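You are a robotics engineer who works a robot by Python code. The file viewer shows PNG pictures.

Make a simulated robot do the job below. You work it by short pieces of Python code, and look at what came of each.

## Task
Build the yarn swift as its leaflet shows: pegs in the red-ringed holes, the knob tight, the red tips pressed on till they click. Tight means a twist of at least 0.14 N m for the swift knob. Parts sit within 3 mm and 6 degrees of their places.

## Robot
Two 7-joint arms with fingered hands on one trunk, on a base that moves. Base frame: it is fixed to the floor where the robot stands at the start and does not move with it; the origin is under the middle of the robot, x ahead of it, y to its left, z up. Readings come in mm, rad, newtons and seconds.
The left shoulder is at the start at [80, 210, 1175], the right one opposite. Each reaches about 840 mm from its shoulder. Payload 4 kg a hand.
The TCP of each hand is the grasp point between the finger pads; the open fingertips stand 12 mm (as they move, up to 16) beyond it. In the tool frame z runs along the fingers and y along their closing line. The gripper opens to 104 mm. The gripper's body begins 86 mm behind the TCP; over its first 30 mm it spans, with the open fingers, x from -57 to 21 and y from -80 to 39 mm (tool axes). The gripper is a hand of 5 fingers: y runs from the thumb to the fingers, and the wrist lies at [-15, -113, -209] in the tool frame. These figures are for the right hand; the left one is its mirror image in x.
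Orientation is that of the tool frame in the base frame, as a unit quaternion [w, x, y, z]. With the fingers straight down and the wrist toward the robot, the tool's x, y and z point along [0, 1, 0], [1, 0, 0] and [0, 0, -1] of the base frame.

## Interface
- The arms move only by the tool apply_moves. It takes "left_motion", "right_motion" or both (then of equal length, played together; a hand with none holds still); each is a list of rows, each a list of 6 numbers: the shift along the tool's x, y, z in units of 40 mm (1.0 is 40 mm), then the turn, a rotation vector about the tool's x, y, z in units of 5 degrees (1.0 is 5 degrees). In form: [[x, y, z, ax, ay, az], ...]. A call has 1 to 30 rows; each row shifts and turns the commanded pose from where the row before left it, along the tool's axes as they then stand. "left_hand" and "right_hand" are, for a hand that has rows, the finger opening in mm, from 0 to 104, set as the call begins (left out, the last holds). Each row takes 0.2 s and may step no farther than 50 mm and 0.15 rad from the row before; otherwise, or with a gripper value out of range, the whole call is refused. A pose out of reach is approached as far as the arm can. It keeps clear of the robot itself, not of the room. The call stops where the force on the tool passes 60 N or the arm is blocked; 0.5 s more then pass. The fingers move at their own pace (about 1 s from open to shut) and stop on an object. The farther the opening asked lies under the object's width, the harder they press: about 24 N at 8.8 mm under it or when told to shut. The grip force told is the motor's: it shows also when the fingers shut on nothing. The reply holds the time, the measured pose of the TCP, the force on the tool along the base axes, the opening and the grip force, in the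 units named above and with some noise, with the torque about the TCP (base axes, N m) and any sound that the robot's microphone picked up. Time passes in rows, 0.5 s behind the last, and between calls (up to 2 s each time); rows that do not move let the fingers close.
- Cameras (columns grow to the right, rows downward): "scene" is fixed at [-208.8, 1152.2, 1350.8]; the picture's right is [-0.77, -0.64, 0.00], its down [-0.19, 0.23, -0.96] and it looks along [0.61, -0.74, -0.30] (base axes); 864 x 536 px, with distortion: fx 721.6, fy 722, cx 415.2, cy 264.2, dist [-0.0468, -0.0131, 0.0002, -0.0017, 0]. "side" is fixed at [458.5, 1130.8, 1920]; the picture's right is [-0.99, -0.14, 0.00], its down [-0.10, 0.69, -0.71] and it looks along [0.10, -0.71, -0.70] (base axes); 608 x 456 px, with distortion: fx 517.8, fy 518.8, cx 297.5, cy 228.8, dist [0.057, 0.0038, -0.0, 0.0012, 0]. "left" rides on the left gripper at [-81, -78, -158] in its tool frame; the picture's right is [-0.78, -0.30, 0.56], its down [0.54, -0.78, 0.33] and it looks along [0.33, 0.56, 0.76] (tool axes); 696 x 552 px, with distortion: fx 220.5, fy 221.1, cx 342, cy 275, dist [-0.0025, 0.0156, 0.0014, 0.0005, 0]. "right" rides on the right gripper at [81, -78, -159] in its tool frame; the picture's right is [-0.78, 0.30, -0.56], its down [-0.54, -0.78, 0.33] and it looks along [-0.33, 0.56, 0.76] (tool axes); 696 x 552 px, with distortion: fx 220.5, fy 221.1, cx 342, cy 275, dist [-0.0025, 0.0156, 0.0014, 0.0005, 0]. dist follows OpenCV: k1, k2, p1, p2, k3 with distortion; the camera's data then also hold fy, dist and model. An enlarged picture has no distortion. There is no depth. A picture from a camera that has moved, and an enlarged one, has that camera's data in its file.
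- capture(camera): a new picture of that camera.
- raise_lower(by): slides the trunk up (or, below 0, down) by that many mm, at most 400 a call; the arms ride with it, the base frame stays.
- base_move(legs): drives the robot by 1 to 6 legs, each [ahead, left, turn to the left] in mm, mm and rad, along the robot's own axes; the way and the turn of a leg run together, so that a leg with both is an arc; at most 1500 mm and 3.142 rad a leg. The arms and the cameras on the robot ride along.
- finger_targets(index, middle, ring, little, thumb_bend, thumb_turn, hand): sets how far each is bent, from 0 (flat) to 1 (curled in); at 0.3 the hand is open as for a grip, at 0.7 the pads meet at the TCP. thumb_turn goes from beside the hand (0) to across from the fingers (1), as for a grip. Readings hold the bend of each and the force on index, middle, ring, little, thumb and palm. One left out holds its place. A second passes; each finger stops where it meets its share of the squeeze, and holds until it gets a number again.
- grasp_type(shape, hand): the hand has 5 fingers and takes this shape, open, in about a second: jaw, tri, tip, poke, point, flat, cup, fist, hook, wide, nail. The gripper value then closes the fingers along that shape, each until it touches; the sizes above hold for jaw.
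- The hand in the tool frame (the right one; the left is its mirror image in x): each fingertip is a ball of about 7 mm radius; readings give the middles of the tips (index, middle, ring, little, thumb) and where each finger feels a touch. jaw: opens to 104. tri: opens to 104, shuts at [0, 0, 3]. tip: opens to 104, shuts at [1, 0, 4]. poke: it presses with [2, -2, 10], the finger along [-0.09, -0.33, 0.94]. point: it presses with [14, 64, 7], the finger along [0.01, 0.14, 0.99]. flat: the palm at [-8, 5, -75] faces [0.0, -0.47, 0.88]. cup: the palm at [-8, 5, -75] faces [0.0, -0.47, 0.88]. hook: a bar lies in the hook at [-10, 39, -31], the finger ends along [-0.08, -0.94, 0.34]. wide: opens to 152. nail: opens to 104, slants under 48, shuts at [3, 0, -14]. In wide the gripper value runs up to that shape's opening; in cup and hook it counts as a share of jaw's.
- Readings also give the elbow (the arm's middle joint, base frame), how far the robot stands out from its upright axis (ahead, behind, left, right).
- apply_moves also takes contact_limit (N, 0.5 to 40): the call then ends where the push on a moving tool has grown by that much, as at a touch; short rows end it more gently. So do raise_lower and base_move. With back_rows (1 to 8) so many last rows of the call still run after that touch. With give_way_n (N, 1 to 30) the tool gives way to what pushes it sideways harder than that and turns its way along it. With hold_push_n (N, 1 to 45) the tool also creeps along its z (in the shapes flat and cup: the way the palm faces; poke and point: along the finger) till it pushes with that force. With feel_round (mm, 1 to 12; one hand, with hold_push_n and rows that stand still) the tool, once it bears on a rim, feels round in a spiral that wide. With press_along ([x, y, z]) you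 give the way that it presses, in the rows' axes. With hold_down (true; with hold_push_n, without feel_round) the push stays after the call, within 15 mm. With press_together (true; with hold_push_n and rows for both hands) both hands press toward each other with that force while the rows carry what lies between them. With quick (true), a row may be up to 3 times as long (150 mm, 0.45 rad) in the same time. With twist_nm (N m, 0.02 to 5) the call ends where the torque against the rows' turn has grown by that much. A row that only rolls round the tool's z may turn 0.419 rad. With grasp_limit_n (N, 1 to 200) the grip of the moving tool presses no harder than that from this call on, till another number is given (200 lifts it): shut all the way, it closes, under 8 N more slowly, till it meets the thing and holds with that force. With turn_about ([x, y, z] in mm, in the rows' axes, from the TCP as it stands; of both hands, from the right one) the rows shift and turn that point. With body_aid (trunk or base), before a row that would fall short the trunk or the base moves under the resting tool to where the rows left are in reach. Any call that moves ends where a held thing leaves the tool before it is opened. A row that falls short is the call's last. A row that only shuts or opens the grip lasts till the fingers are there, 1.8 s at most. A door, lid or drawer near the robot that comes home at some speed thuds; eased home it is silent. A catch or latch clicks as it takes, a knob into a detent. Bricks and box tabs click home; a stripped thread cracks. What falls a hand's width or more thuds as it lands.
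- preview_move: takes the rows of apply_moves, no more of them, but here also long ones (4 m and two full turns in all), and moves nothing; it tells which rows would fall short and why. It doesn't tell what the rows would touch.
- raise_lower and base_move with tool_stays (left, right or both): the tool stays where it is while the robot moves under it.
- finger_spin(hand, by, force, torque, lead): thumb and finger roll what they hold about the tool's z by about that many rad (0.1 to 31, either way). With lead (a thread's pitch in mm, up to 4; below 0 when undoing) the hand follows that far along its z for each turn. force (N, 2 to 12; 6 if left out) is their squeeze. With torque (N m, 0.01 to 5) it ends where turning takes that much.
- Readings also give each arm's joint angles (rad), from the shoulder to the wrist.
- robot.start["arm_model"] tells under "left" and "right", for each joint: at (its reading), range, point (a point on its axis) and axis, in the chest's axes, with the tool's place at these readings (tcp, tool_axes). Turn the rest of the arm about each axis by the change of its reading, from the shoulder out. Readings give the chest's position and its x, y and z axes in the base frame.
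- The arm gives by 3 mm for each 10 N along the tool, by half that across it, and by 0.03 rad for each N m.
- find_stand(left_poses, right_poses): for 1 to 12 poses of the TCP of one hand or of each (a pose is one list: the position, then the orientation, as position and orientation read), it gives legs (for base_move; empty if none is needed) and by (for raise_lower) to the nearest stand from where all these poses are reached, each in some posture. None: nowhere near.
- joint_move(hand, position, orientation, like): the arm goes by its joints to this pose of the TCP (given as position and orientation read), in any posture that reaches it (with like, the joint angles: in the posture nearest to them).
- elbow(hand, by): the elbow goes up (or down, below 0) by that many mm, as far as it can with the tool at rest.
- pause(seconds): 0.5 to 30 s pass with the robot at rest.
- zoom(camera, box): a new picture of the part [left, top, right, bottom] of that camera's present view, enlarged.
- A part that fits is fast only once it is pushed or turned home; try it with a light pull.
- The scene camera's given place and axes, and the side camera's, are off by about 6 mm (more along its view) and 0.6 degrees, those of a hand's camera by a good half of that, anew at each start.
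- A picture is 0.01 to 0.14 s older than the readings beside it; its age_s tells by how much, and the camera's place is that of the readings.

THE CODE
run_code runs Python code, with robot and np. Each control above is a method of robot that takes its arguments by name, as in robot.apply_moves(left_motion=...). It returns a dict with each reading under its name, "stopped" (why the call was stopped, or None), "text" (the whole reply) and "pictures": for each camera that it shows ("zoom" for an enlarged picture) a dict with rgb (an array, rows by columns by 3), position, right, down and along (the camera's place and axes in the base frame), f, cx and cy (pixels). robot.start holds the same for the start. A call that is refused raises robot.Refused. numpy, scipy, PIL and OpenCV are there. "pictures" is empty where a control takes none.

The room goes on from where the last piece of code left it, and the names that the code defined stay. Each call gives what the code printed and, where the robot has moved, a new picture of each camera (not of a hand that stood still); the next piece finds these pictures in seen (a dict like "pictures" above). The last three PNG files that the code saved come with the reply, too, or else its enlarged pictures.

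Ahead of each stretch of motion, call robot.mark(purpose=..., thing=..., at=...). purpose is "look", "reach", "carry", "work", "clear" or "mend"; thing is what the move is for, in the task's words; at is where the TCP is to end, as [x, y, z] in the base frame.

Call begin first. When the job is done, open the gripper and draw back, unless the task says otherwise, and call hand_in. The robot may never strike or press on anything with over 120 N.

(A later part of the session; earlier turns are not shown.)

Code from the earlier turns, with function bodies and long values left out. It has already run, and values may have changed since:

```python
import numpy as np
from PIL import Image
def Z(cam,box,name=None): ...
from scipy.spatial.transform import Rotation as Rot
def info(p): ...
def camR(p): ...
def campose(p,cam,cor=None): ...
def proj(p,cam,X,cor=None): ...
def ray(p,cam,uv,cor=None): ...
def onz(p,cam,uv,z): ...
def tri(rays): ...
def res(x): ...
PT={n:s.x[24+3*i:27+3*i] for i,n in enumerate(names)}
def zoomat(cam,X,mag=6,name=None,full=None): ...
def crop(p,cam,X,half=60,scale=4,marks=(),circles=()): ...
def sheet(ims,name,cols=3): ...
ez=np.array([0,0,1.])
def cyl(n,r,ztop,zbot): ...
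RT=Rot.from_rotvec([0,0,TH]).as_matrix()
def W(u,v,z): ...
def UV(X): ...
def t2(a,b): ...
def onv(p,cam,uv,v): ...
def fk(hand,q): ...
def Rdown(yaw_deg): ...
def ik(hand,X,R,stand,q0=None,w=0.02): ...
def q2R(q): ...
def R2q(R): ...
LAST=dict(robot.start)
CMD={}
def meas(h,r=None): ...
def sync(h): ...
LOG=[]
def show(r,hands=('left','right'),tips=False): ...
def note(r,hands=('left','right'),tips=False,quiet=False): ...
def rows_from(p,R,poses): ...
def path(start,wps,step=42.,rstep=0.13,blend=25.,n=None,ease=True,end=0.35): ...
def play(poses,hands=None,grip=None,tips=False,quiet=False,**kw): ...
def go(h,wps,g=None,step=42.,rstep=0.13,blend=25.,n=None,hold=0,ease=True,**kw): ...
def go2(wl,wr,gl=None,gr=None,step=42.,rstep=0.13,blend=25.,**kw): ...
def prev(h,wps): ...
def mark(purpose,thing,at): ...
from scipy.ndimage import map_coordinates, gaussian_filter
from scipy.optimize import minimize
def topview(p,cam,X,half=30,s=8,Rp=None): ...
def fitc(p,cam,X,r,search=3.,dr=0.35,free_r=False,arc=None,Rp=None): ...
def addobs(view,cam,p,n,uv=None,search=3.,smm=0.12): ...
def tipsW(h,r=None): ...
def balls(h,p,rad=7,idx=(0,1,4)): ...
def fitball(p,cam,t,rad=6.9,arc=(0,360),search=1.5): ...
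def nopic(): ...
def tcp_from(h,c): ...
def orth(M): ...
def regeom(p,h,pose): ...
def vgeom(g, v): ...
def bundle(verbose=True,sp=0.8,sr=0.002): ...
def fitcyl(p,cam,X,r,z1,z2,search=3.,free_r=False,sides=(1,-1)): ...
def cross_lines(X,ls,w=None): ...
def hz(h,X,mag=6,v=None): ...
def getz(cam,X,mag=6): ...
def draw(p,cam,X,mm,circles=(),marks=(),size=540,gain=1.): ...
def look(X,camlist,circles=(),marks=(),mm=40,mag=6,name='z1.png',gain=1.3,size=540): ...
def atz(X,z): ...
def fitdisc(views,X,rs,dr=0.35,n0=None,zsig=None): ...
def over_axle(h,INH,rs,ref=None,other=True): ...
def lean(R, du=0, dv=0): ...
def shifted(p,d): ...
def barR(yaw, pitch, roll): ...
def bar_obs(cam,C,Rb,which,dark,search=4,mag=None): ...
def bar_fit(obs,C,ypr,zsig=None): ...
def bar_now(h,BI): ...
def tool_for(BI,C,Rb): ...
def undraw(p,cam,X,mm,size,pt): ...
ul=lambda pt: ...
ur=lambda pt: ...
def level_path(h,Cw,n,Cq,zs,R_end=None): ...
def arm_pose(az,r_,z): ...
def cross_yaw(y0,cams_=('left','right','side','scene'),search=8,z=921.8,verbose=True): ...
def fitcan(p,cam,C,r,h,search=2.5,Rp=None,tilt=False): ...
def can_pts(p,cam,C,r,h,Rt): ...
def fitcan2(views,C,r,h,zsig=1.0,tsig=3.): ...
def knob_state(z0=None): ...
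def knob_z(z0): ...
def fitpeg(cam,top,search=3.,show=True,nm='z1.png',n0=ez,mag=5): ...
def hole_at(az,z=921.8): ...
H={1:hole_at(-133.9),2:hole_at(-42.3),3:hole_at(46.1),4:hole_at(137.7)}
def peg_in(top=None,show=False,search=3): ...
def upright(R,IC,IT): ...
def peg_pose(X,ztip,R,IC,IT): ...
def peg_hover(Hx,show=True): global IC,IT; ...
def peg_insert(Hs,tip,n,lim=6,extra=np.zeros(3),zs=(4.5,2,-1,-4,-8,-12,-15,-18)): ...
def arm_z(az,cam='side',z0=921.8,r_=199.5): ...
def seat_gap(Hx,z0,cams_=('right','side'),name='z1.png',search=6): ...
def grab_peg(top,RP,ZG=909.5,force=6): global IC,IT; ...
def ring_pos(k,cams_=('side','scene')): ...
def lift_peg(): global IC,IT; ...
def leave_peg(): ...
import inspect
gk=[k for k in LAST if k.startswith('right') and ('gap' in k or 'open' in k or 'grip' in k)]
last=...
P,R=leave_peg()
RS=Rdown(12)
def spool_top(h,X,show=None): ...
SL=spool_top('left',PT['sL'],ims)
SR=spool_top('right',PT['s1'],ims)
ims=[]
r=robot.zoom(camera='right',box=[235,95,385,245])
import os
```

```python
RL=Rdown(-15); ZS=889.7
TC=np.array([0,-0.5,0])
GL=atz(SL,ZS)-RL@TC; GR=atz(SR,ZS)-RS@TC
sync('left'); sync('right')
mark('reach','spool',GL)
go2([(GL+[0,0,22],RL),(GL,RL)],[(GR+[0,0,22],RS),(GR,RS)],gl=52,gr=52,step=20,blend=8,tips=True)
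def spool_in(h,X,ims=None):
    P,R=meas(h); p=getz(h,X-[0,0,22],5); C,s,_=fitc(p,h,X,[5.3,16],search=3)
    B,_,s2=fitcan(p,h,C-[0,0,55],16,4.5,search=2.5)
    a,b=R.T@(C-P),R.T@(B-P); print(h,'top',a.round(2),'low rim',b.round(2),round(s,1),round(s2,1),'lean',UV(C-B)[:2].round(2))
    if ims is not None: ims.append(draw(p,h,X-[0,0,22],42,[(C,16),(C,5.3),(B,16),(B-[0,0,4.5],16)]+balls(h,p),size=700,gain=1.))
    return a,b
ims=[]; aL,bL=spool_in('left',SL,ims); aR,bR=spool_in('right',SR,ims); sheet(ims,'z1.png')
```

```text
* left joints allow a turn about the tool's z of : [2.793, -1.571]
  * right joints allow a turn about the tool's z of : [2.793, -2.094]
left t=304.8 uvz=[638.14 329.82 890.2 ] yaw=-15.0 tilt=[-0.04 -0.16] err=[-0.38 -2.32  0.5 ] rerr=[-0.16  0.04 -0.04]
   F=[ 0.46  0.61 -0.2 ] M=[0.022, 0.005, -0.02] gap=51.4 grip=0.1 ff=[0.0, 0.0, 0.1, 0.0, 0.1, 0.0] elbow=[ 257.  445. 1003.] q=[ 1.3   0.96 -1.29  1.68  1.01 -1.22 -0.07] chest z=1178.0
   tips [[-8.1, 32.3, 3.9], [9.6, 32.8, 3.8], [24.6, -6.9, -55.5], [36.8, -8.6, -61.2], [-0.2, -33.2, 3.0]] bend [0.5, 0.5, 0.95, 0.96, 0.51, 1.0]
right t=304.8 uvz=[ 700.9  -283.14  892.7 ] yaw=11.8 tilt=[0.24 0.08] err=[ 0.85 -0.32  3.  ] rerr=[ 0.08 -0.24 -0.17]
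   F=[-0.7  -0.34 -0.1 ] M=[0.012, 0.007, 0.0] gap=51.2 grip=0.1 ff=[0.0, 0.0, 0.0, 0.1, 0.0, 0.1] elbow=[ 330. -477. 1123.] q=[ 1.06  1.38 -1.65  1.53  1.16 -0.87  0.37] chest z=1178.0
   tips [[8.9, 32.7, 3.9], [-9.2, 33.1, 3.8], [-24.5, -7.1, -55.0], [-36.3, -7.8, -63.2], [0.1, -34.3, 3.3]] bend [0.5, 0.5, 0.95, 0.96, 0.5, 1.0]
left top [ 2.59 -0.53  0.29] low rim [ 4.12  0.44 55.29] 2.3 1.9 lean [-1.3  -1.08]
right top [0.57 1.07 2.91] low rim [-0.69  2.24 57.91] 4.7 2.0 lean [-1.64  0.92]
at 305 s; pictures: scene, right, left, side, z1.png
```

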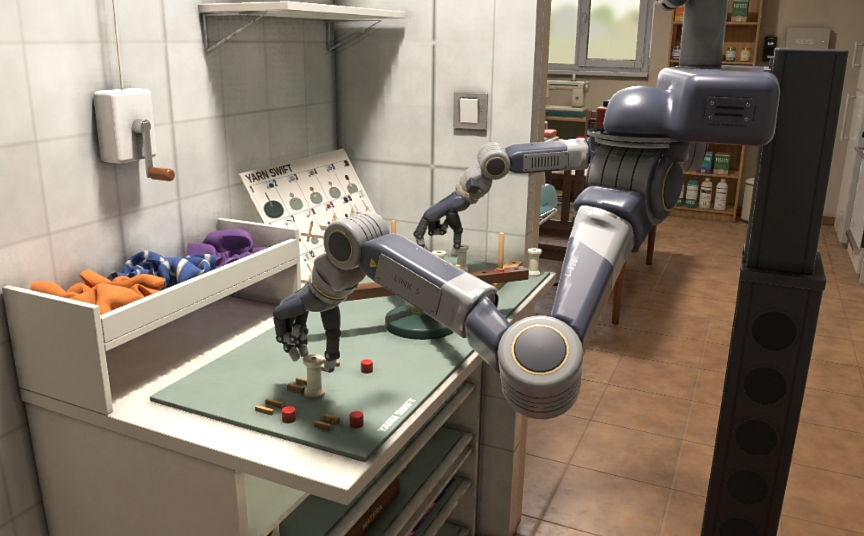

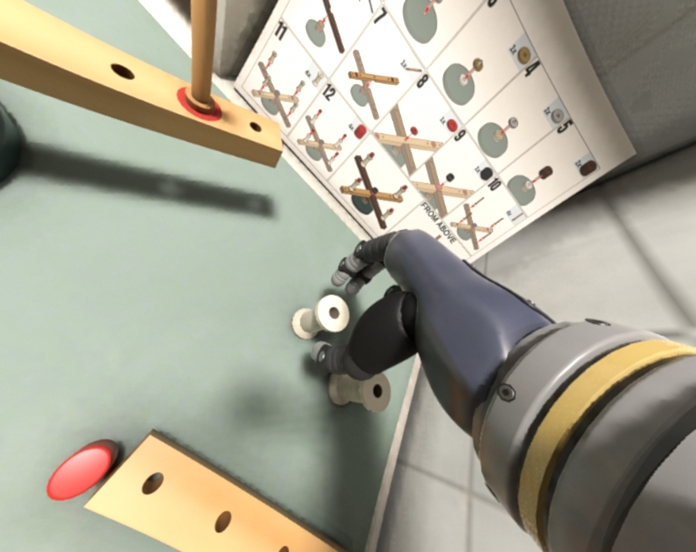

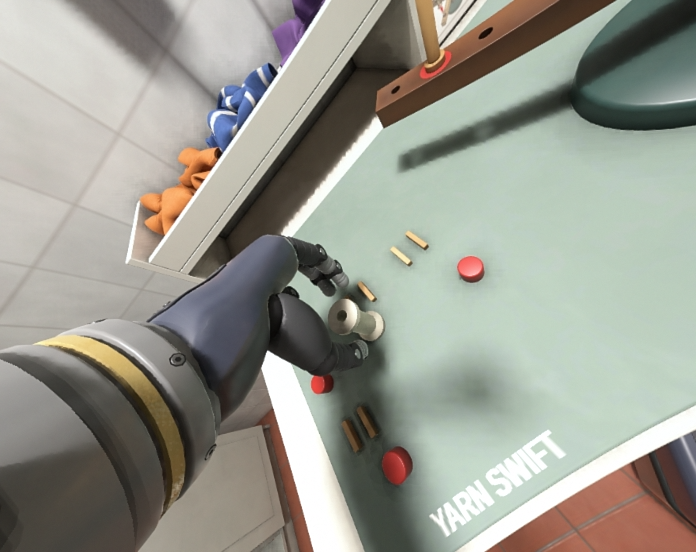

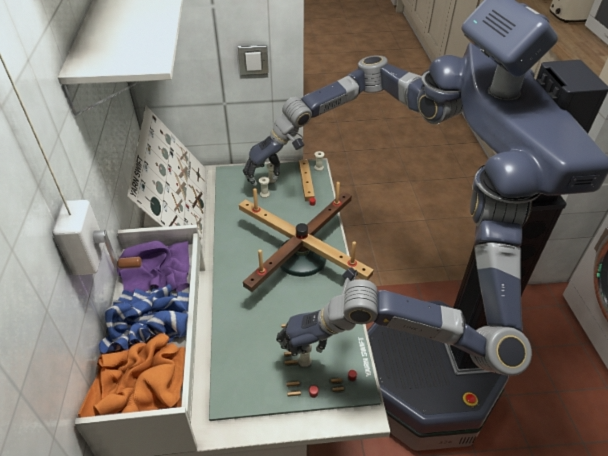

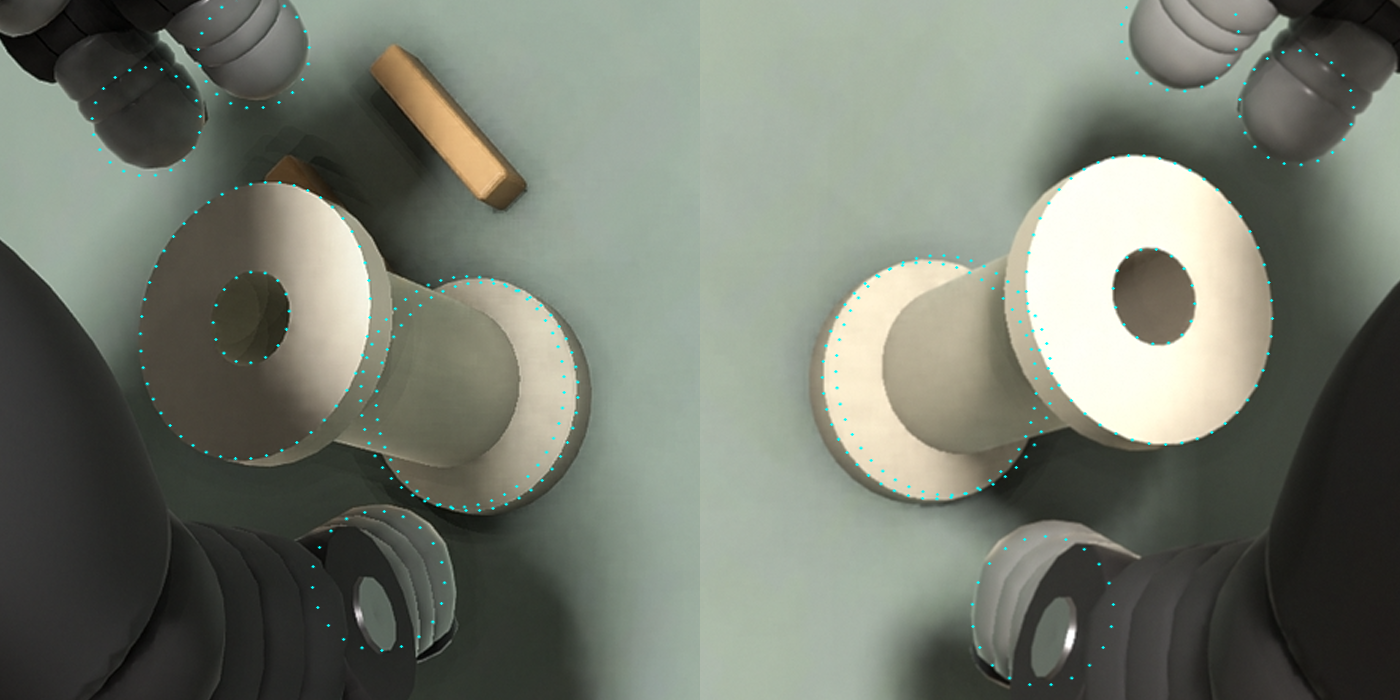

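```python
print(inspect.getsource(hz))
note(robot.capture(camera='right'))
SPD=dict(d1=53.5,d2=58.5,d3=48.5,rb=11.)
def spool_vis(Q,o,C,n):
    """points Q not hidden by the upper flange or the body"""
    d=o-Q; ok=np.ones(len(Q),bool)
    for dep,rad in[(0,16.3),(5,16.3)]+[(z,11.2) for z in range(8,49,4)]:
        c=C-dep*n; t=((c-Q)@n)/(d@n); X=Q+d*t[:,None]
        ok&=~((t>1e-3)&(np.linalg.norm(X-c,axis=1)<rad))
    return ok
def ring_pts(C,n,th):
    a=np.cross(n,[0,1,0.]);a/=np.linalg.norm(a);b=np.cross(n,a)
    return np.outer(np.cos(th),a)+np.outer(np.sin(th),b)
def edge_sc(img,p,cam,c,D,r,dr):
    if len(D)==0: return 0
    a=proj(p,cam,c+D*(r-dr)); b=proj(p,cam,c+D*(r+dr))
    d=np.stack([map_coordinates(img[...,k],[a[:,1],a[:,0]],order=1,mode='nearest')-map_coordinates(img[...,k],[b[:,1],b[:,0]],order=1,mode='nearest') for k in range(3)],1)
    return np.mean(np.minimum(np.linalg.norm(d,axis=1),4)**0.7)
th_=np.linspace(0,2*np.pi,120,endpoint=False)
for h,X in(('left',SL),('right',SR)):
    p=getz(h,X-[0,0,22],5); C,s,_=fitc(p,h,X,[5.3,16],search=3); o,_=campose(p,h)
    img=gaussian_filter(np.sqrt(p['rgb'].astype(float)),(0.7,0.7,0)); D=ring_pts(C,ez,th_)
    toward=(o-C)*[1,1,0]; toward/=np.linalg.norm(toward); near=D@toward>0.5
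    for r_ in(16,11):
        ds=np.arange(44,63,0.25); sc=[edge_sc(img,p,h,C-d*ez,D[near],r_,0.2) for d in ds]
        pk=[(ds[i],round(sc[i],2)) for i in range(1,len(ds)-1) if sc[i]>sc[i-1] and sc[i]>=sc[i+1] and sc[i]>0.7]
        print(h,UV(C).round(2),r_,pk)
```

```text
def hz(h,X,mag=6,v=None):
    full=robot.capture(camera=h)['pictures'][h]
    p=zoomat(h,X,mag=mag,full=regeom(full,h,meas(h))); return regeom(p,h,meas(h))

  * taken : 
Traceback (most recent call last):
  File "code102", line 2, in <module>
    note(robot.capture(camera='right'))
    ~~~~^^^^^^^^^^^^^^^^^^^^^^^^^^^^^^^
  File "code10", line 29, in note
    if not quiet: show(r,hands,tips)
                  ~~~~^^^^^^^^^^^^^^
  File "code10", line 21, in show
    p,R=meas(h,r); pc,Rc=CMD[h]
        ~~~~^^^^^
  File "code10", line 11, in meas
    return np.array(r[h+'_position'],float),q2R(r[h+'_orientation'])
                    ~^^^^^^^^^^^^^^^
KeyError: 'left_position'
at 305 s; pictures: none, as the robot has not moved
```

```python
LOG.pop(); LAST.clear(); LAST.update(LOG[-1]); print(LAST['time_s'])
for h in('left','right'):
    ds=[]
    for i in range(4):
        f=robot.capture(camera=h)['pictures'][h]; ds.append(UV(np.array(f['position'])-np.array(regeom(f,h,meas(h))['position'])))
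    print(h,np.round(ds,2).tolist())
SPD=dict(d1=53.5,d2=58.5,d3=48.5,rb=11.)
def spool_vis(Q,o,C,n):
    """points Q not hidden by the upper flange or the body"""
    d=o-Q; ok=np.ones(len(Q),bool)
    for dep,rad in[(0,16.3),(5,16.3)]+[(z,11.2) for z in range(8,49,4)]:
        c=C-dep*n; t=((c-Q)@n)/(d@n); X=Q+d*t[:,None]
        ok&=~((t>1e-3)&(np.linalg.norm(X-c,axis=1)<rad))
    return ok
def ring_pts(C,n,th):
    a=np.cross(n,[0,1,0.]);a/=np.linalg.norm(a);b=np.cross(n,a)
    return np.outer(np.cos(th),a)+np.outer(np.sin(th),b)
def edge_sc(img,p,cam,c,D,r,dr):
    if len(D)==0: return 0
    a=proj(p,cam,c+D*(r-dr)); b=proj(p,cam,c+D*(r+dr))
    d=np.stack([map_coordinates(img[...,k],[a[:,1],a[:,0]],order=1,mode='nearest')-map_coordinates(img[...,k],[b[:,1],b[:,0]],order=1,mode='nearest') for k in range(3)],1)
    return np.mean(np.minimum(np.linalg.norm(d,axis=1),4)**0.7)
th_=np.linspace(0,2*np.pi,120,endpoint=False)
for h,X in(('left',SL),('right',SR)):
    p=getz(h,X-[0,0,22],5); C,s,_=fitc(p,h,X,[5.3,16],search=3); o,_=campose(p,h)
    img=gaussian_filter(np.sqrt(p['rgb'].astype(float)),(0.7,0.7,0)); D=ring_pts(C,ez,th_)
    toward=(o-C)*[1,1,0]; toward/=np.linalg.norm(toward); near=D@toward>0.5
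    for r_ in(16,11):
        ds=np.arange(44,63,0.25); sc=[edge_sc(img,p,h,C-d*ez,D[near],r_,0.2) for d in ds]
        pk=[(float(ds[i]),round(float(sc[i]),2)) for i in range(1,len(ds)-1) if sc[i]>sc[i-1] and sc[i]>=sc[i+1] and sc[i]>0.7]
        print(h,UV(C).round(2),r_,pk)
```

```text
304.8
left [[-1.14, 0.35, -2.13], [-1.14, 0.35, -2.13], [-1.14, 0.35, -2.13], [-1.14, 0.35, -2.13]]
right [[-0.24, 0.96, -0.19], [-0.24, 0.96, -0.19], [-0.24, 0.96, -0.19], [-0.24, 0.96, -0.19]]
left [638.3  332.45 889.9 ] 16 [(55.5, 2.49), (60.5, 1.64)]
left [638.3  332.45 889.9 ] 11 [(48.25, 1.79)]
right [ 701.84 -282.36  889.8 ] 16 [(55.0, 2.53), (59.75, 1.37)]
right [ 701.84 -282.36  889.8 ] 11 [(47.75, 2.32)]
at 305 s; pictures: 707_zoom.png, 709_zoom.png
```

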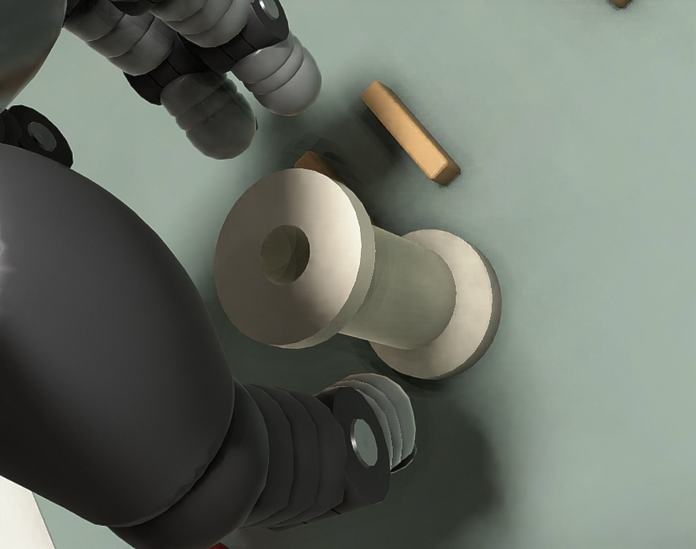

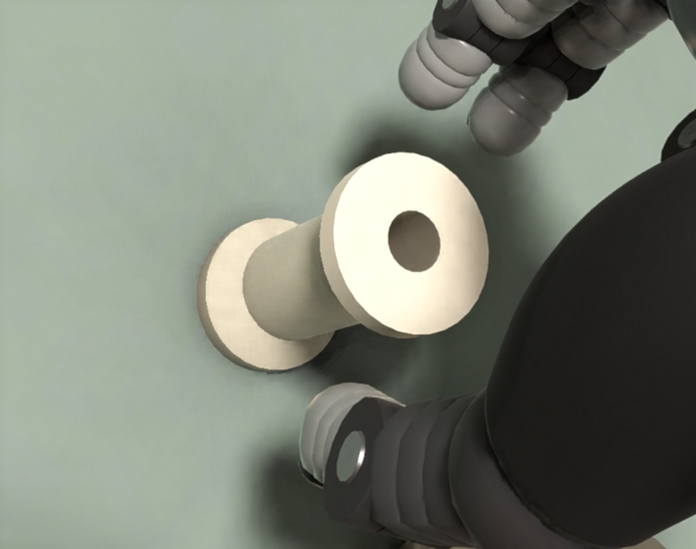

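```python
def fitspool(p,cam,C0,n0=ez,zsig=None,search=2.0,tilt=True):
    img=gaussian_filter(np.sqrt(p['rgb'].astype(float)),(0.7,0.7,0)); o,_=campose(p,cam)
    D0=ring_pts(C0,n0,th_); tw=(o-C0); tw=tw-(tw@n0)*n0; tw/=np.linalg.norm(tw); near=D0@tw>0.25
    vis=spool_vis(C0-55*n0+16*D0,o,C0,n0)
    parts=[(0,16,np.ones(120,bool),1.0),(0,5.3,np.ones(120,bool),0.5),(55,16,vis,1.0),(60,16,near,0.4),(48,11,near,0.4),(5,16,near,0.2)]
    view=(C0-o)/np.linalg.norm(C0-o)
    def pose(x):
        C=C0+RT@[x[0],x[1],0]+view*x[2]; B=C0-55*n0+RT@[x[3],x[4],0]+view*x[2]
        n=C-B; n/=np.linalg.norm(n); return C,(n if tilt else n0)
    def sc(x,dr):
        C,n=pose(x); D=ring_pts(C,n,th_)
        return -sum(w*edge_sc(img,p,cam,C-d*n,D[m],r,dr) for d,r,m,w in parts)/3.5+(0 if zsig is None else 0.02*(x[2]/zsig)**2)
    g=np.arange(-search,search+.01,0.5)
    a=max((edge_sc(img,p,cam,C0+RT@[i,j,0],D0,16,0.5)+0.5*edge_sc(img,p,cam,C0+RT@[i,j,0],D0,5.3,0.5),i,j) for i in g for j in g)
    g=np.arange(-search-2,search+2.01,0.5)
    b=max((sum(w*edge_sc(img,p,cam,C0-d*n0+RT@[i,j,0],D0[m],r,0.5) for d,r,m,w in parts[2:5]),i,j) for i in g for j in g)
    x=np.array([a[1],a[2],0,b[1],b[2]],float)
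    for dr in(0.6,0.3,0.2):
        s=minimize(sc,x,args=(dr,),method='Nelder-Mead',options=dict(xatol=0.01,fatol=1e-5,initial_simplex=np.vstack([x,x+np.diag([.4,.4,1.5,.4,.4])]))); x=s.x
    C,n=pose(x); return C,n,-s.fun
def spool_draw(p,cam,C,n,extra=(),mm=42,size=700,cen=None):
    return draw(p,cam,C-24*n if cen is None else cen,mm,[(C,16,n),(C,5.3,n),(C-55*n,16,n)]+list(extra),size=size,gain=1.)
ims=[]
for h,X in(('left',SL),('right',SR)):
    P,R=meas(h); p=getz(h,X-[0,0,22],6); C,n,s=fitspool(p,h,X,search=3)
    print(h,'C',UV(C).round(2),'tilt',np.degrees(UV(n)[:2]).round(2),round(s,2),'in tool',(R.T@(C-P)).round(2))
    ims.append(spool_draw(p,h,C,n))
sheet(ims,'z1.png')
```

```text
left C [637.41 332.16 891.32] tilt [-0.05 -0.03] 2.02 in tool [ 2.07 -1.31 -1.12]
right C [ 702.08 -282.57  889.33] tilt [-0.02 -0.08] 2.41 in tool [0.32 1.26 3.37]
at 305 s; pictures: z1.png
```

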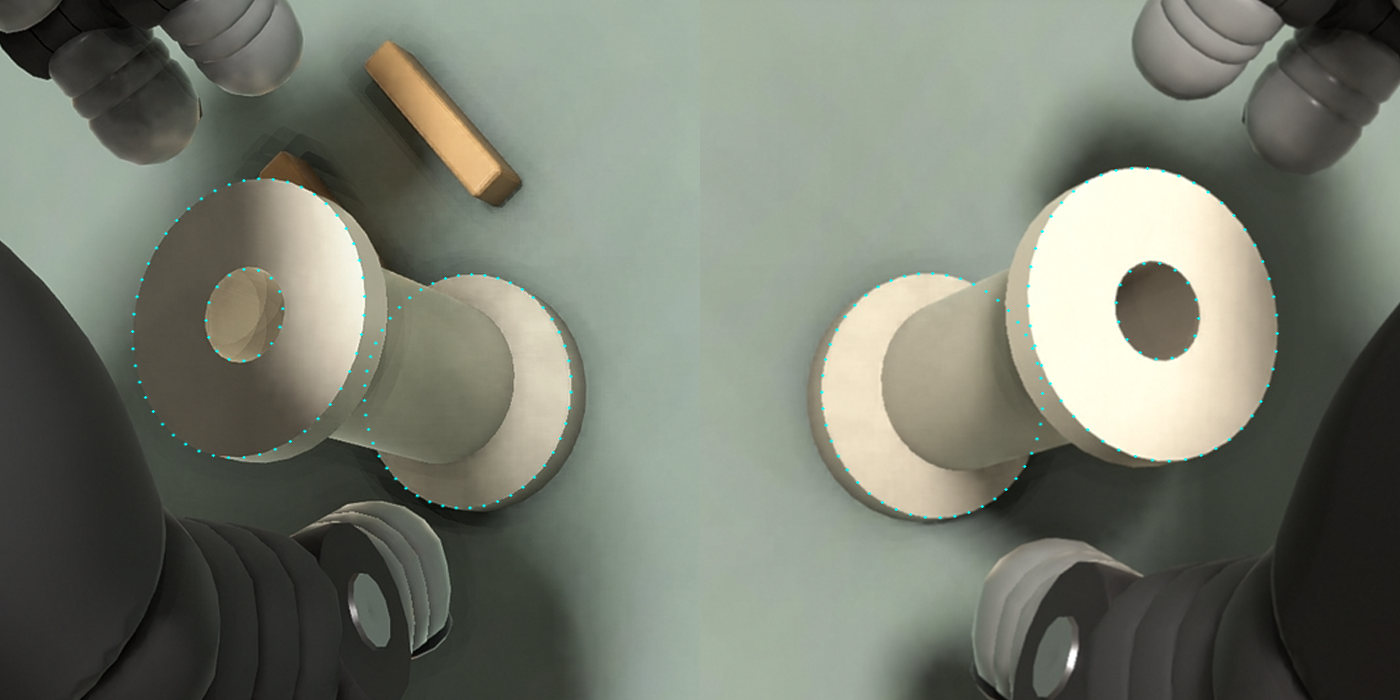

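```python
IN={}
def spool_tool(h,ims=None,search=2.0):
    P,R=meas(h); c,n=IN[h]; C0=P+R@c; n0=R@n
    p=getz(h,C0-22*n0,6); C,n,s=fitspool(p,h,C0,n0,search=search)
    IN[h]=(R.T@(C-P),R.T@n)
    print(h,'top in tool',IN[h][0].round(2),'axis in tool',np.degrees(IN[h][1][:2]).round(2),'world tilt',np.degrees(UV(n)[:2]).round(2),round(s,2))
    if ims is not None: ims.append(spool_draw(p,h,C,n))
    return IN[h][0]
IN['left']=(np.array([2.07,-1.31,-1.12]),-ez); IN['right']=(np.array([.32,1.26,3.37]),-ez)
WANT=np.array([0,-0.5,0.2])
def centre(hs,want,f=0.7):
    ps={}
    for h in hs:
        sync(h); P,R=CMD[h]; d=(IN[h][0]-want)*f; ps[h]=[(P+R@d,R)]; IN[h]=(IN[h][0]-d,IN[h][1])
    play(ps,quiet=True)
centre(('left','right'),WANT)
ims=[]; a=spool_tool('left',ims,3); b=spool_tool('right',ims,3)
good=lambda a: abs(a[0])<1.0 and abs(a[1]+.5)<2 and -1.3<a[2]<1.3
print(good(a),good(b))
if good(a) and good(b):
    sync('left'); sync('right')
    play({'left':[CMD['left']],'right':[CMD['right']]},grip={'left':0,'right':0},grasp_limit_n=10,tips=True)
    ims=[]; spool_tool('left',ims); spool_tool('right',ims)
sheet(ims,'z1.png')
```

```text
left top in tool [ 0.51 -0.73 -0.19] axis in tool [-0.29  0.05] world tilt [ 0.01 -0.14] 2.09
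right top in tool [-1.   -0.05  1.03] axis in tool [0.02 0.22] world tilt [ 0.13 -0.02] 2.4
True False
at 305 s; pictures: scene, side, z1.png
```

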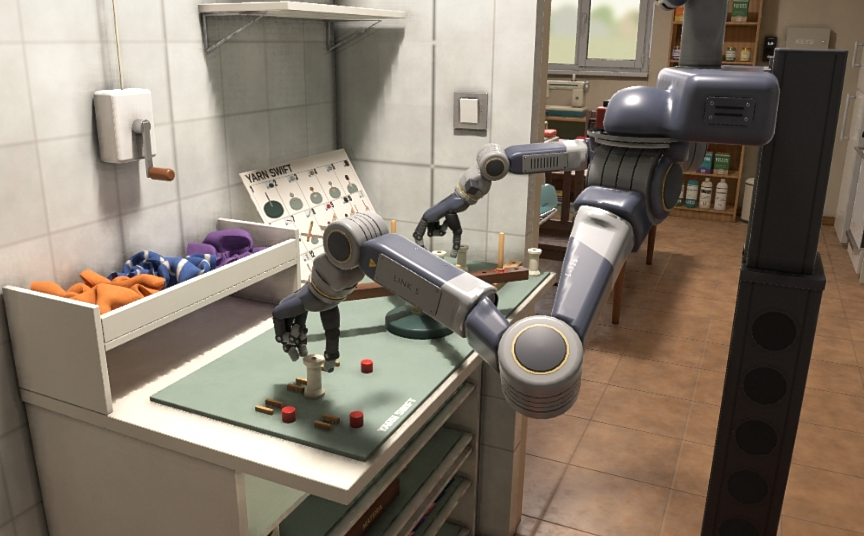

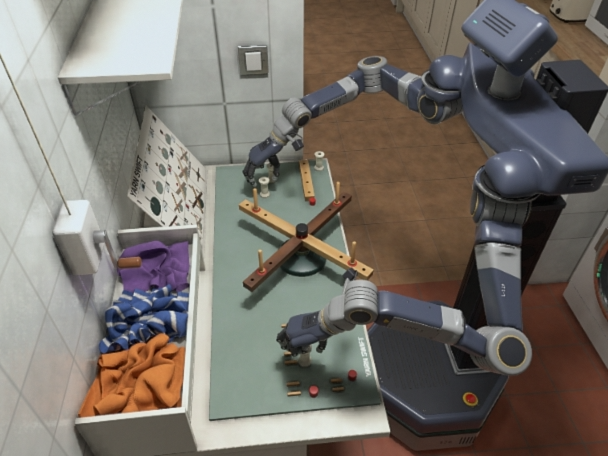

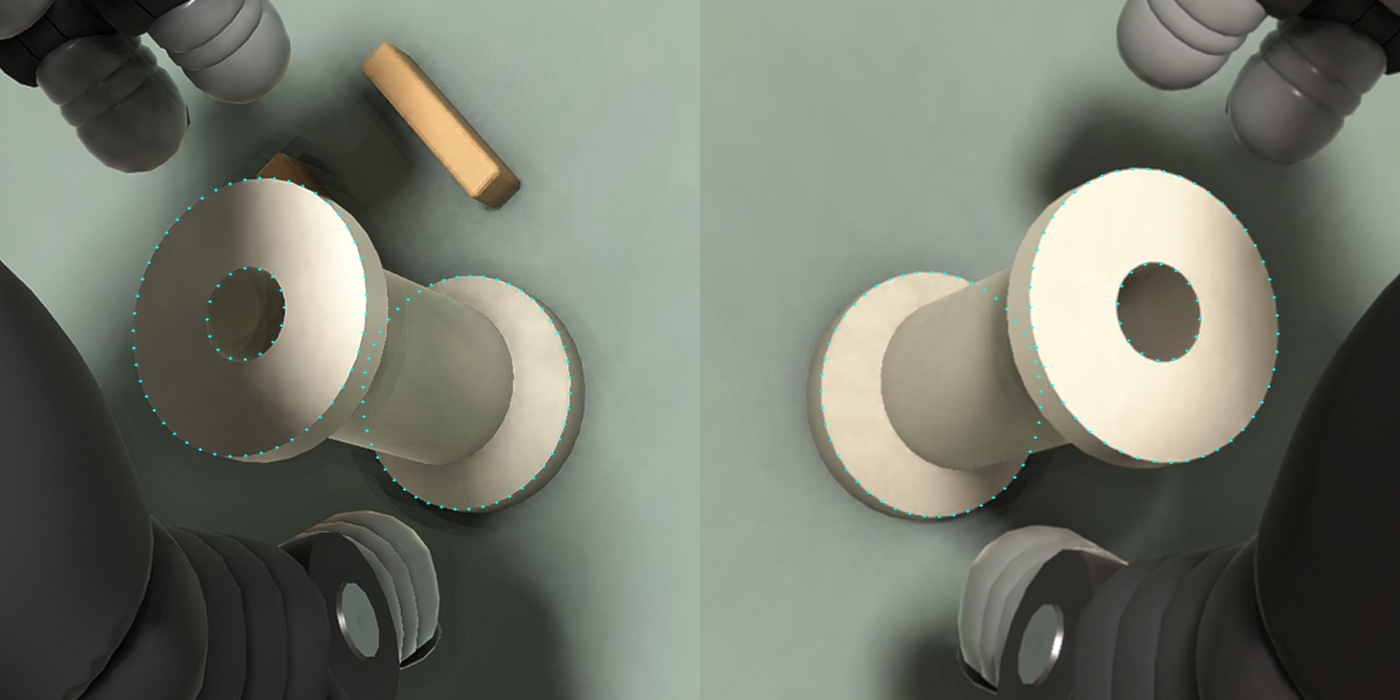

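```python
sync('left'); sync('right'); P,R=CMD['right']
play({'left':[CMD['left']],'right':[(P+R@[-0.6,0,0.3],R)]},grip={'left':0,'right':0},grasp_limit_n=10,tips=True)
ims=[]; spool_tool('left',ims); spool_tool('right',ims); sheet(ims,'z1.png')
```

```text
* left_touch : [[-6.1, 13.4, 4.8], [7.1, 14.0, 4.3], None, None, [0.6, -14.5, 3.0]]
  * right_touch : [[8.7, 13.3, 4.3], [-5.0, 11.6, 4.0], None, None, [0.6, -16.4, 2.5]]
  * left joints allow a turn about the tool's z of : [2.793, -1.571]
  * right joints allow a turn about the tool's z of : [2.793, -1.92]
left t=307.6 uvz=[637.48 331.73 888.9 ] yaw=-15.0 tilt=[-0.04 -0.16] err=[-0.24 -0.15  0.1 ] rerr=[0. 0. 0.]
   F=[-0.03  0.32  0.1 ] M=[0.01, 0.039, 0.03] gap=22.2 grip=7.7 ff=[2.9, 4.2, 0.1, 0.0, 6.8, 0.0] elbow=[ 254.  451. 1002.] q=[ 1.3   0.96 -1.29  1.68  1.02 -1.22 -0.07] chest z=1178.0
   tips [[-9.2, 17.3, 3.6], [8.0, 19.0, 3.9], [25.4, -7.6, -59.7], [35.6, -7.4, -65.6], [-0.2, -20.4, 3.1]] bend [0.62, 0.61, 0.98, 0.99, 0.61, 1.0]
right t=307.6 uvz=[ 702.01 -282.8   889.  ] yaw=11.8 tilt=[0.24 0.08] err=[ 1.55 -0.13 -0.5 ] rerr=[-0.   -0.16 -0.  ]
   F=[-0.39  0.51 -0.4 ] M=[-0.01, 0.002, 0.03] gap=23.4 grip=9.9 ff=[4.3, 4.7, 0.0, 0.0, 8.6, 0.1] elbow=[ 336. -479. 1121.] q=[ 1.06  1.38 -1.65  1.52  1.16 -0.87  0.37] chest z=1178.0
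   tips [[9.2, 17.7, 3.8], [-7.8, 16.1, 3.6], [-23.8, -6.5, -62.4], [-35.8, -7.6, -67.4], [0.3, -20.8, 2.6]] bend [0.62, 0.63, 0.99, 1.0, 0.59, 1.0]
left top in tool [ 0.87 -0.44 -0.45] axis in tool [-0.11  0.46] world tilt [ 0.46 -0.07] 1.82
right top in tool [ 1.06 -0.55  0.33] axis in tool [0.15 0.51] world tilt [0.22 0.17] 2.12
at 308 s; pictures: scene, right, left, side, z1.png
```

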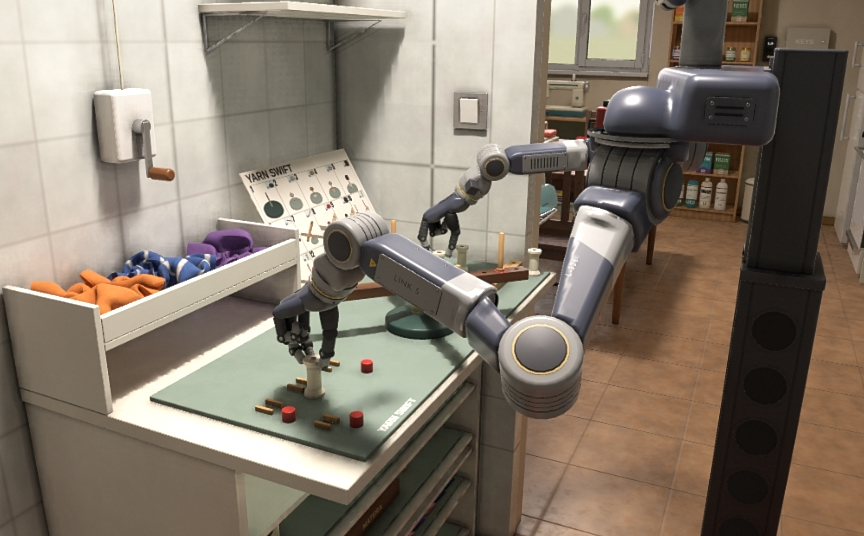

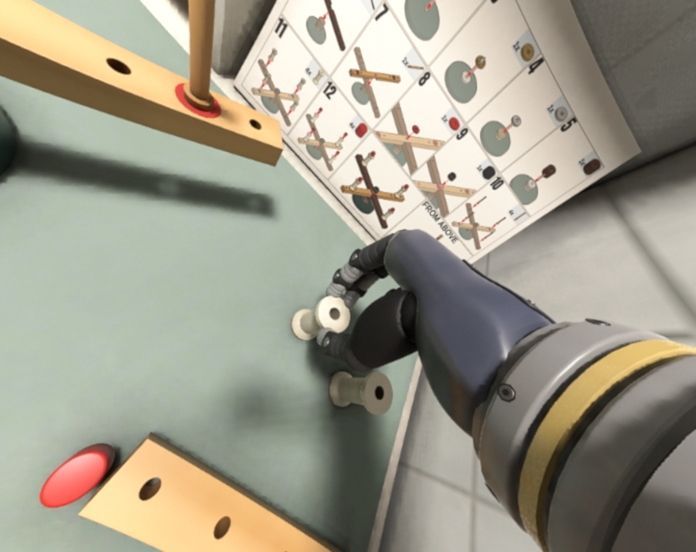

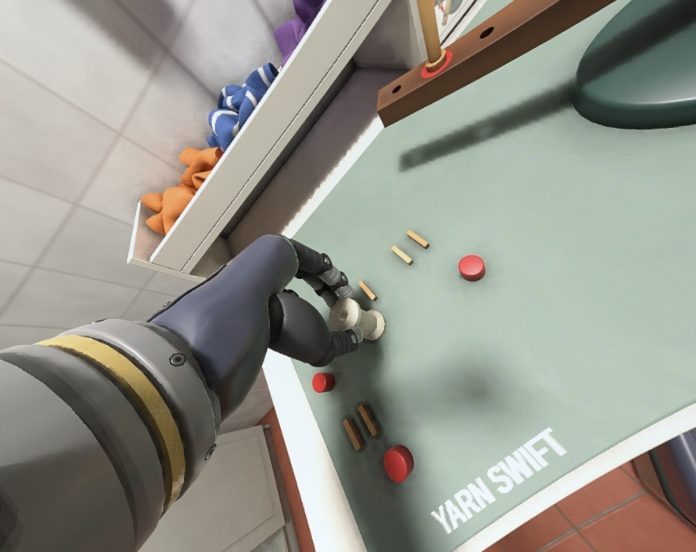

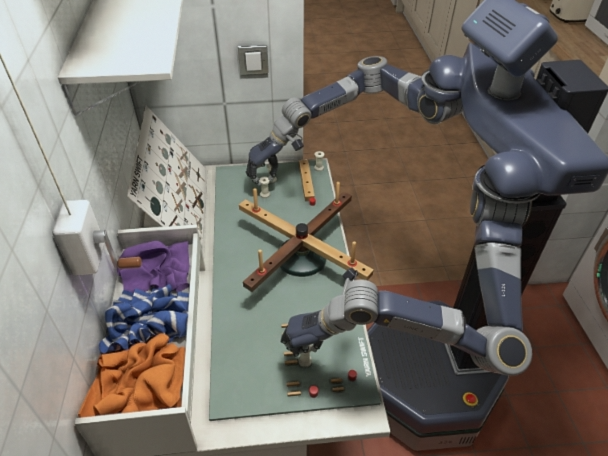

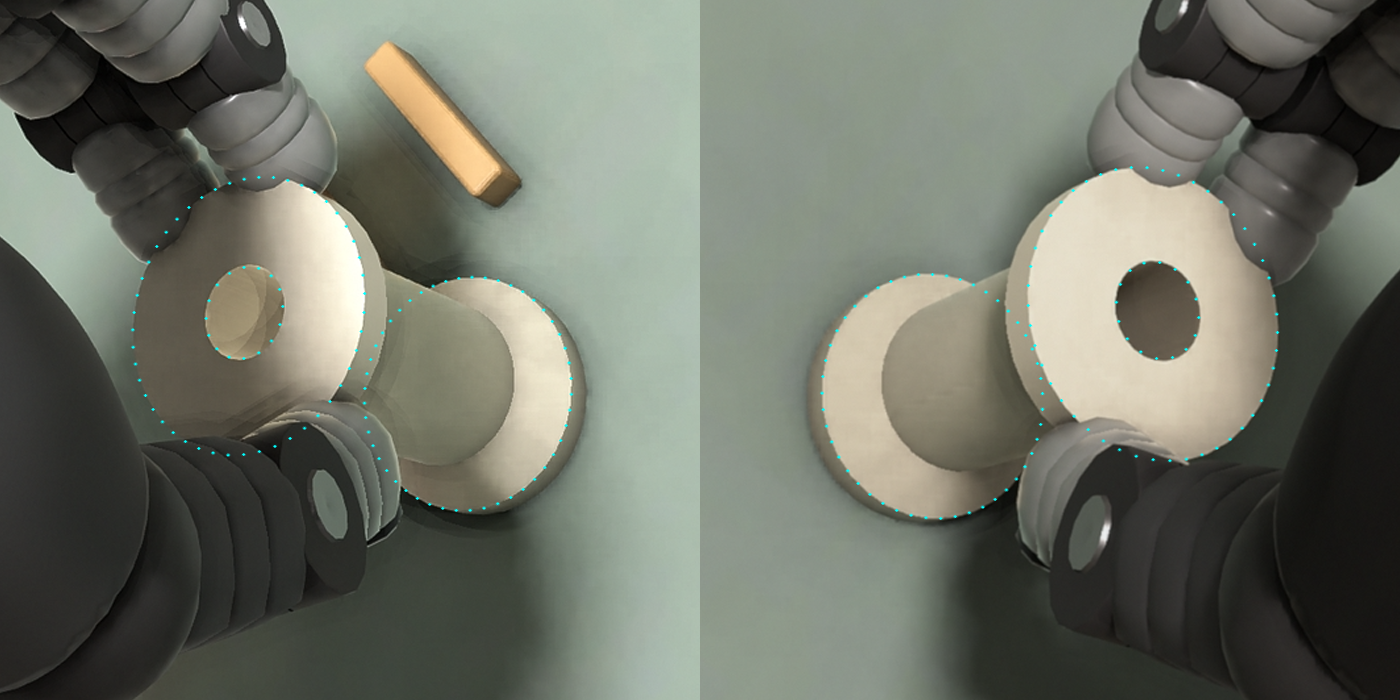

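```python
def peg_views(k,cams,ims=None,search=4,mag=5):
    out={}
    for cam in cams:
        top=atz(H[k],996.4)
        try: Cc,Ct,s1,s2,p=fitpeg(cam,top,search=search,show=False,mag=mag)
        except Exception as e: print(k,cam,'n/a',str(e)[:50]); continue
        print(k,cam,'collar',UV(Cc).round(1),'top-collar',UV(Ct-Cc)[:2].round(2),round(s1,1),round(s2,1)); out[cam]=(Cc,Ct)
        if ims is not None: ims.append(draw(p,cam,(Cc+Ct)/2,48,[(Cc,8),(Ct-0.8*ez,4.8)],size=450,gain=1.2))
    return out
ims=[]
peg_views(4,('side','scene'),ims); peg_views(2,('side','scene','right'),ims); peg_views(3,('side','left'),ims); peg_views(1,('side',),ims)
sheet(ims,'z1.png',cols=4)
```

```text
4 side collar [491.9 116.2 925.8] top-collar [ 0.08 -0.55] 1.6 1.3
4 scene collar [496.5 120.  925.8] top-collar [-2.17 -9.51] 0.4 1.0
2 side collar [ 728.9 -112.8  925.8] top-collar [-0.05 -0.99] 1.3 1.7
2 scene collar [ 731.2 -107.9  925.8] top-collar [-3.94 -0.97] 0.8 0.9
2 right collar [ 730.5 -111.6  925.8] top-collar [3.48 5.33] 2.1 1.2
3 side collar [725.1 120.  925.8] top-collar [ 0.2  -0.36] 1.6 1.1
3 left collar [725.3 121.4 925.8] top-collar [11.87 -3.43] 2.1 0.7
1 side collar [ 496.2 -117.4  925.8] top-collar [ 0.02 -0.59] 1.3 1.2
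at 308 s; pictures: z1.png
```

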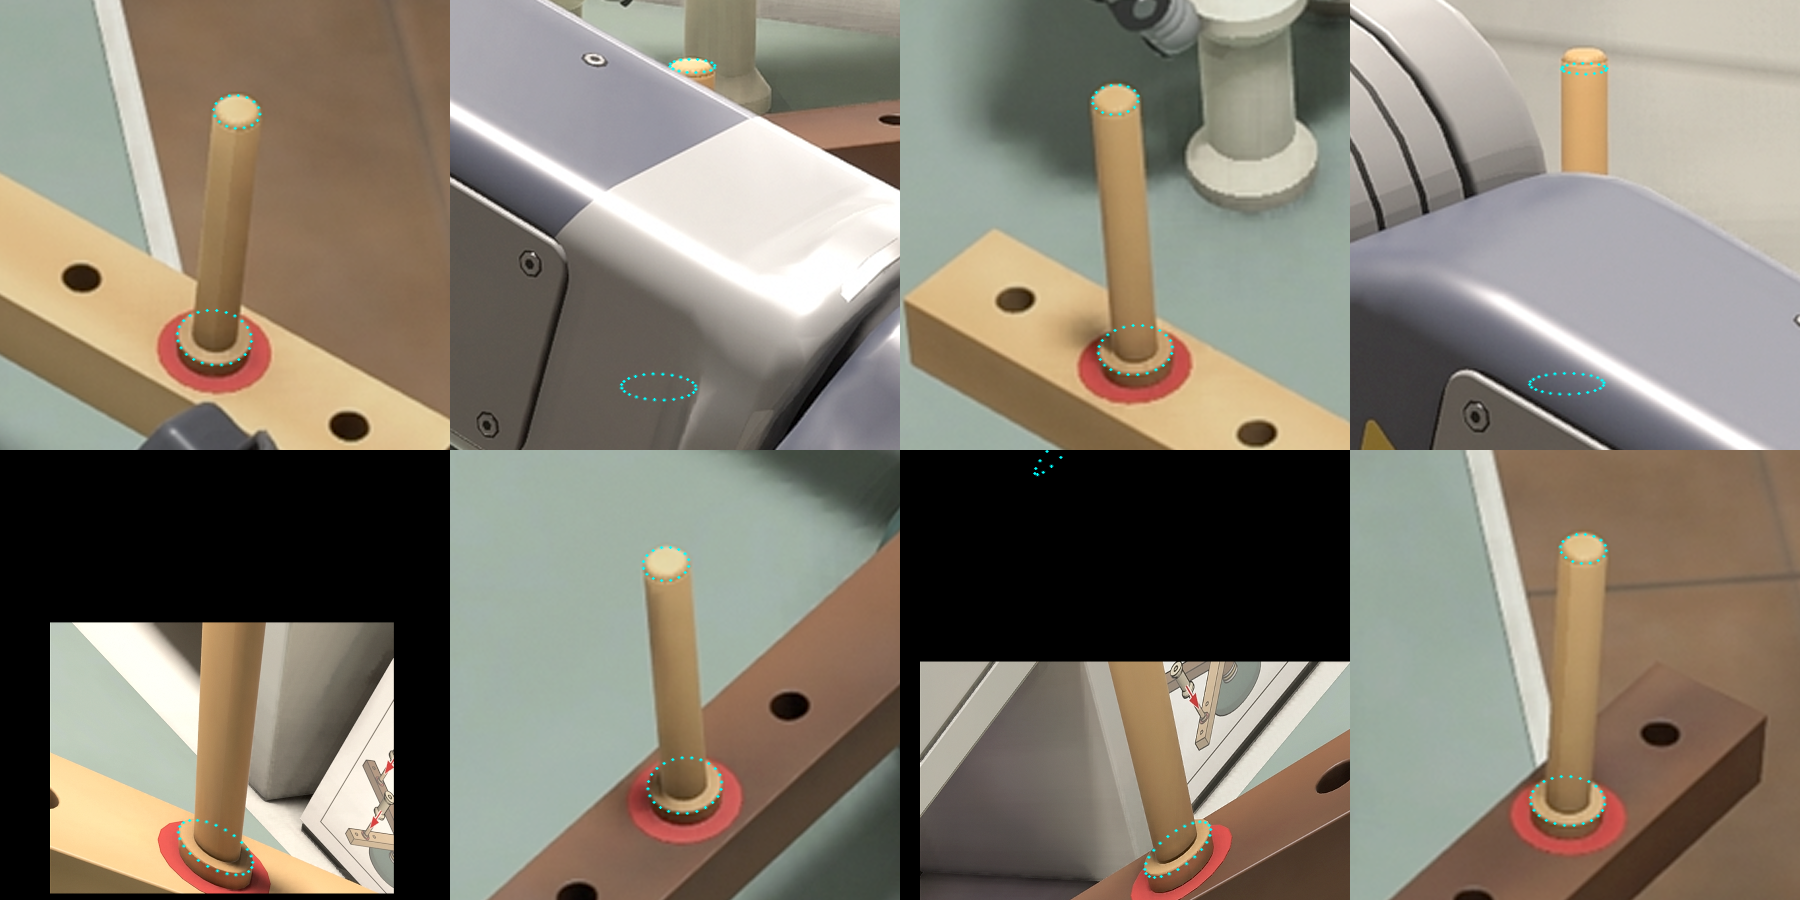

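```python
ZP=996.9
def up_R(R,n_tool,nw=ez):
    n=R@n_tool; a=np.cross(n,nw); return Rot.from_rotvec(a).as_matrix()@R
def spool_pose(h,X,R,nw=ez):
    """TCP pose that puts the spool's bottom centre at X with its axis along nw"""
    c,n=IN[h]; Rk=up_R(R,n,nw); return X-Rk@(c-60*n),Rk
def peg_base(h,k,zc=925.8,search=4,ims=None):
    X=atz(H[k],zc); p=getz(h,X+[0,0,25],6)
    A,s1,_=fitc(p,h,X-4*ez,[12.3],search=search)
    B,_,s2=fitcan(p,h,A+4*ez,8,4,search=1.5)
    nn,t,s3,_=fitcyl(p,h,B,4.9,zc+18,zc+34,search=2)
    print(h,'ring',UV(A-H[k])[:2].round(2),round(s1,1),'collar',UV(B-H[k])[:2].round(2),round(s2,1),'shaft off',round(t,2),round(s3,1))
    return A,B,p
def spool_hover(h,k,ims,zc=925.8):
    spool_tool(h); P,R=meas(h); c,n=IN[h]; C=P+R@c; nw=R@n; bot=C-60*nw
    A,B,p=peg_base(h,k,zc); top=B+(ZP-925.8)*ez
    print(h,'bottom - peg top',UV(bot-top).round(2))
    ims.append(draw(p,h,B+[0,0,32],42,[(A,12.3),(B,8),(top,4.9),(bot,5.3,nw),(bot+5*nw,16,nw)],size=540,gain=1.1))
    d=B-atz(H[k],zc)
    for cam in('side','scene'):
        ims.append(draw(getz(cam,top-d),cam,top-d,36,[(top-d,4.9),(bot-d,16,nw)],size=540,gain=1.1))
    return top,bot
sync('left'); sync('right'); PL,RL0=CMD['left']; PR,RR0=CMD['right']
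TL=spool_pose('left',atz(H[4],ZP+8),Rdown(-20)); TR=spool_pose('right',atz(H[2],ZP+8),Rdown(18))
wl=[(PL+[0,0,40],RL0),(W(585,250,1040),Rdown(-17)),(TL[0]+W(16,26,12),TL[1]),TL]
wr=[(PR+[0,0,60],RR0),(W(705,-245,1050),Rdown(14)),(TR[0]+W(-6,-32,12),TR[1]),TR]
mark('carry','spool',TL[0])
go2(wl,wr,step=32,blend=35)
ims=[]; topL,botL=spool_hover('left',4,ims); topR,botR=spool_hover('right',2,ims); sheet(ims,'z1.png')
```

```text
* left_touch : [[-4.8, 11.3, 4.2], [8.4, 13.9, 4.1], None, None, [0.9, -14.3, 3.3]]
  * right_touch : [[8.4, 12.0, 3.5], [-6.4, 11.5, 4.8], None, None, [1.6, -15.9, 3.2]]
  * left joints allow a turn about the tool's z of : [2.967, -0.873]
  * right joints allow a turn about the tool's z of : [2.094, -1.745]
left t=310.7 uvz=[ 493.25  115.41 1064.  ] yaw=-19.9 tilt=[0.36 0.06] err=[ 1.19 -0.2  -0.45] rerr=[0.33 0.04 0.09]
   F=[-0.1  -0.39  0.1 ] M=[-0.019, 0.005, -0.01] gap=21.9 grip=10.4 ff=[3.3, 6.5, 0.0, 0.1, 9.0, 0.0] elbow=[ 392.  446. 1156.] q=[ 0.85  1.53 -1.03  2.31  1.32 -1.68  1.01] chest z=1180.4
right t=310.7 uvz=[ 731.72 -111.66 1066.7 ] yaw=17.8 tilt=[0.24 0.09] err=[1.97 1.12 1.47] rerr=[-0.21  0.2  -0.16]
   F=[-0.95  0.33 -0.5 ] M=[0.007, -0.012, -0.02] gap=22.5 grip=10.3 ff=[4.9, 4.2, 0.0, 0.0, 9.3, 0.1] elbow=[ 439. -393. 1228.] q=[ 0.6   1.75 -1.42  1.42  1.38 -1.18  0.57] chest z=1180.4
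left top in tool [ 3.25  0.07 -0.08] axis in tool [4.04 0.92] world tilt [1.89 3.43] 1.54
left ring [-0.38  1.48] 2.0 collar [0.24 1.81] 1.7 shaft off -0.1 2.5
left bottom - peg top [ 0.26 -3.54  7.33]
right top in tool [ 1.25 -0.59  0.26] axis in tool [-0.91  1.3 ] world tilt [ 1.27 -0.56] 2.14
right ring [1.84 0.21] 2.5 collar [1.57 0.09] 1.9 shaft off -0.1 1.9
right bottom - peg top [-1.02  1.79  9.55]
at 311 s; pictures: scene, right, left, side, z1.png
```

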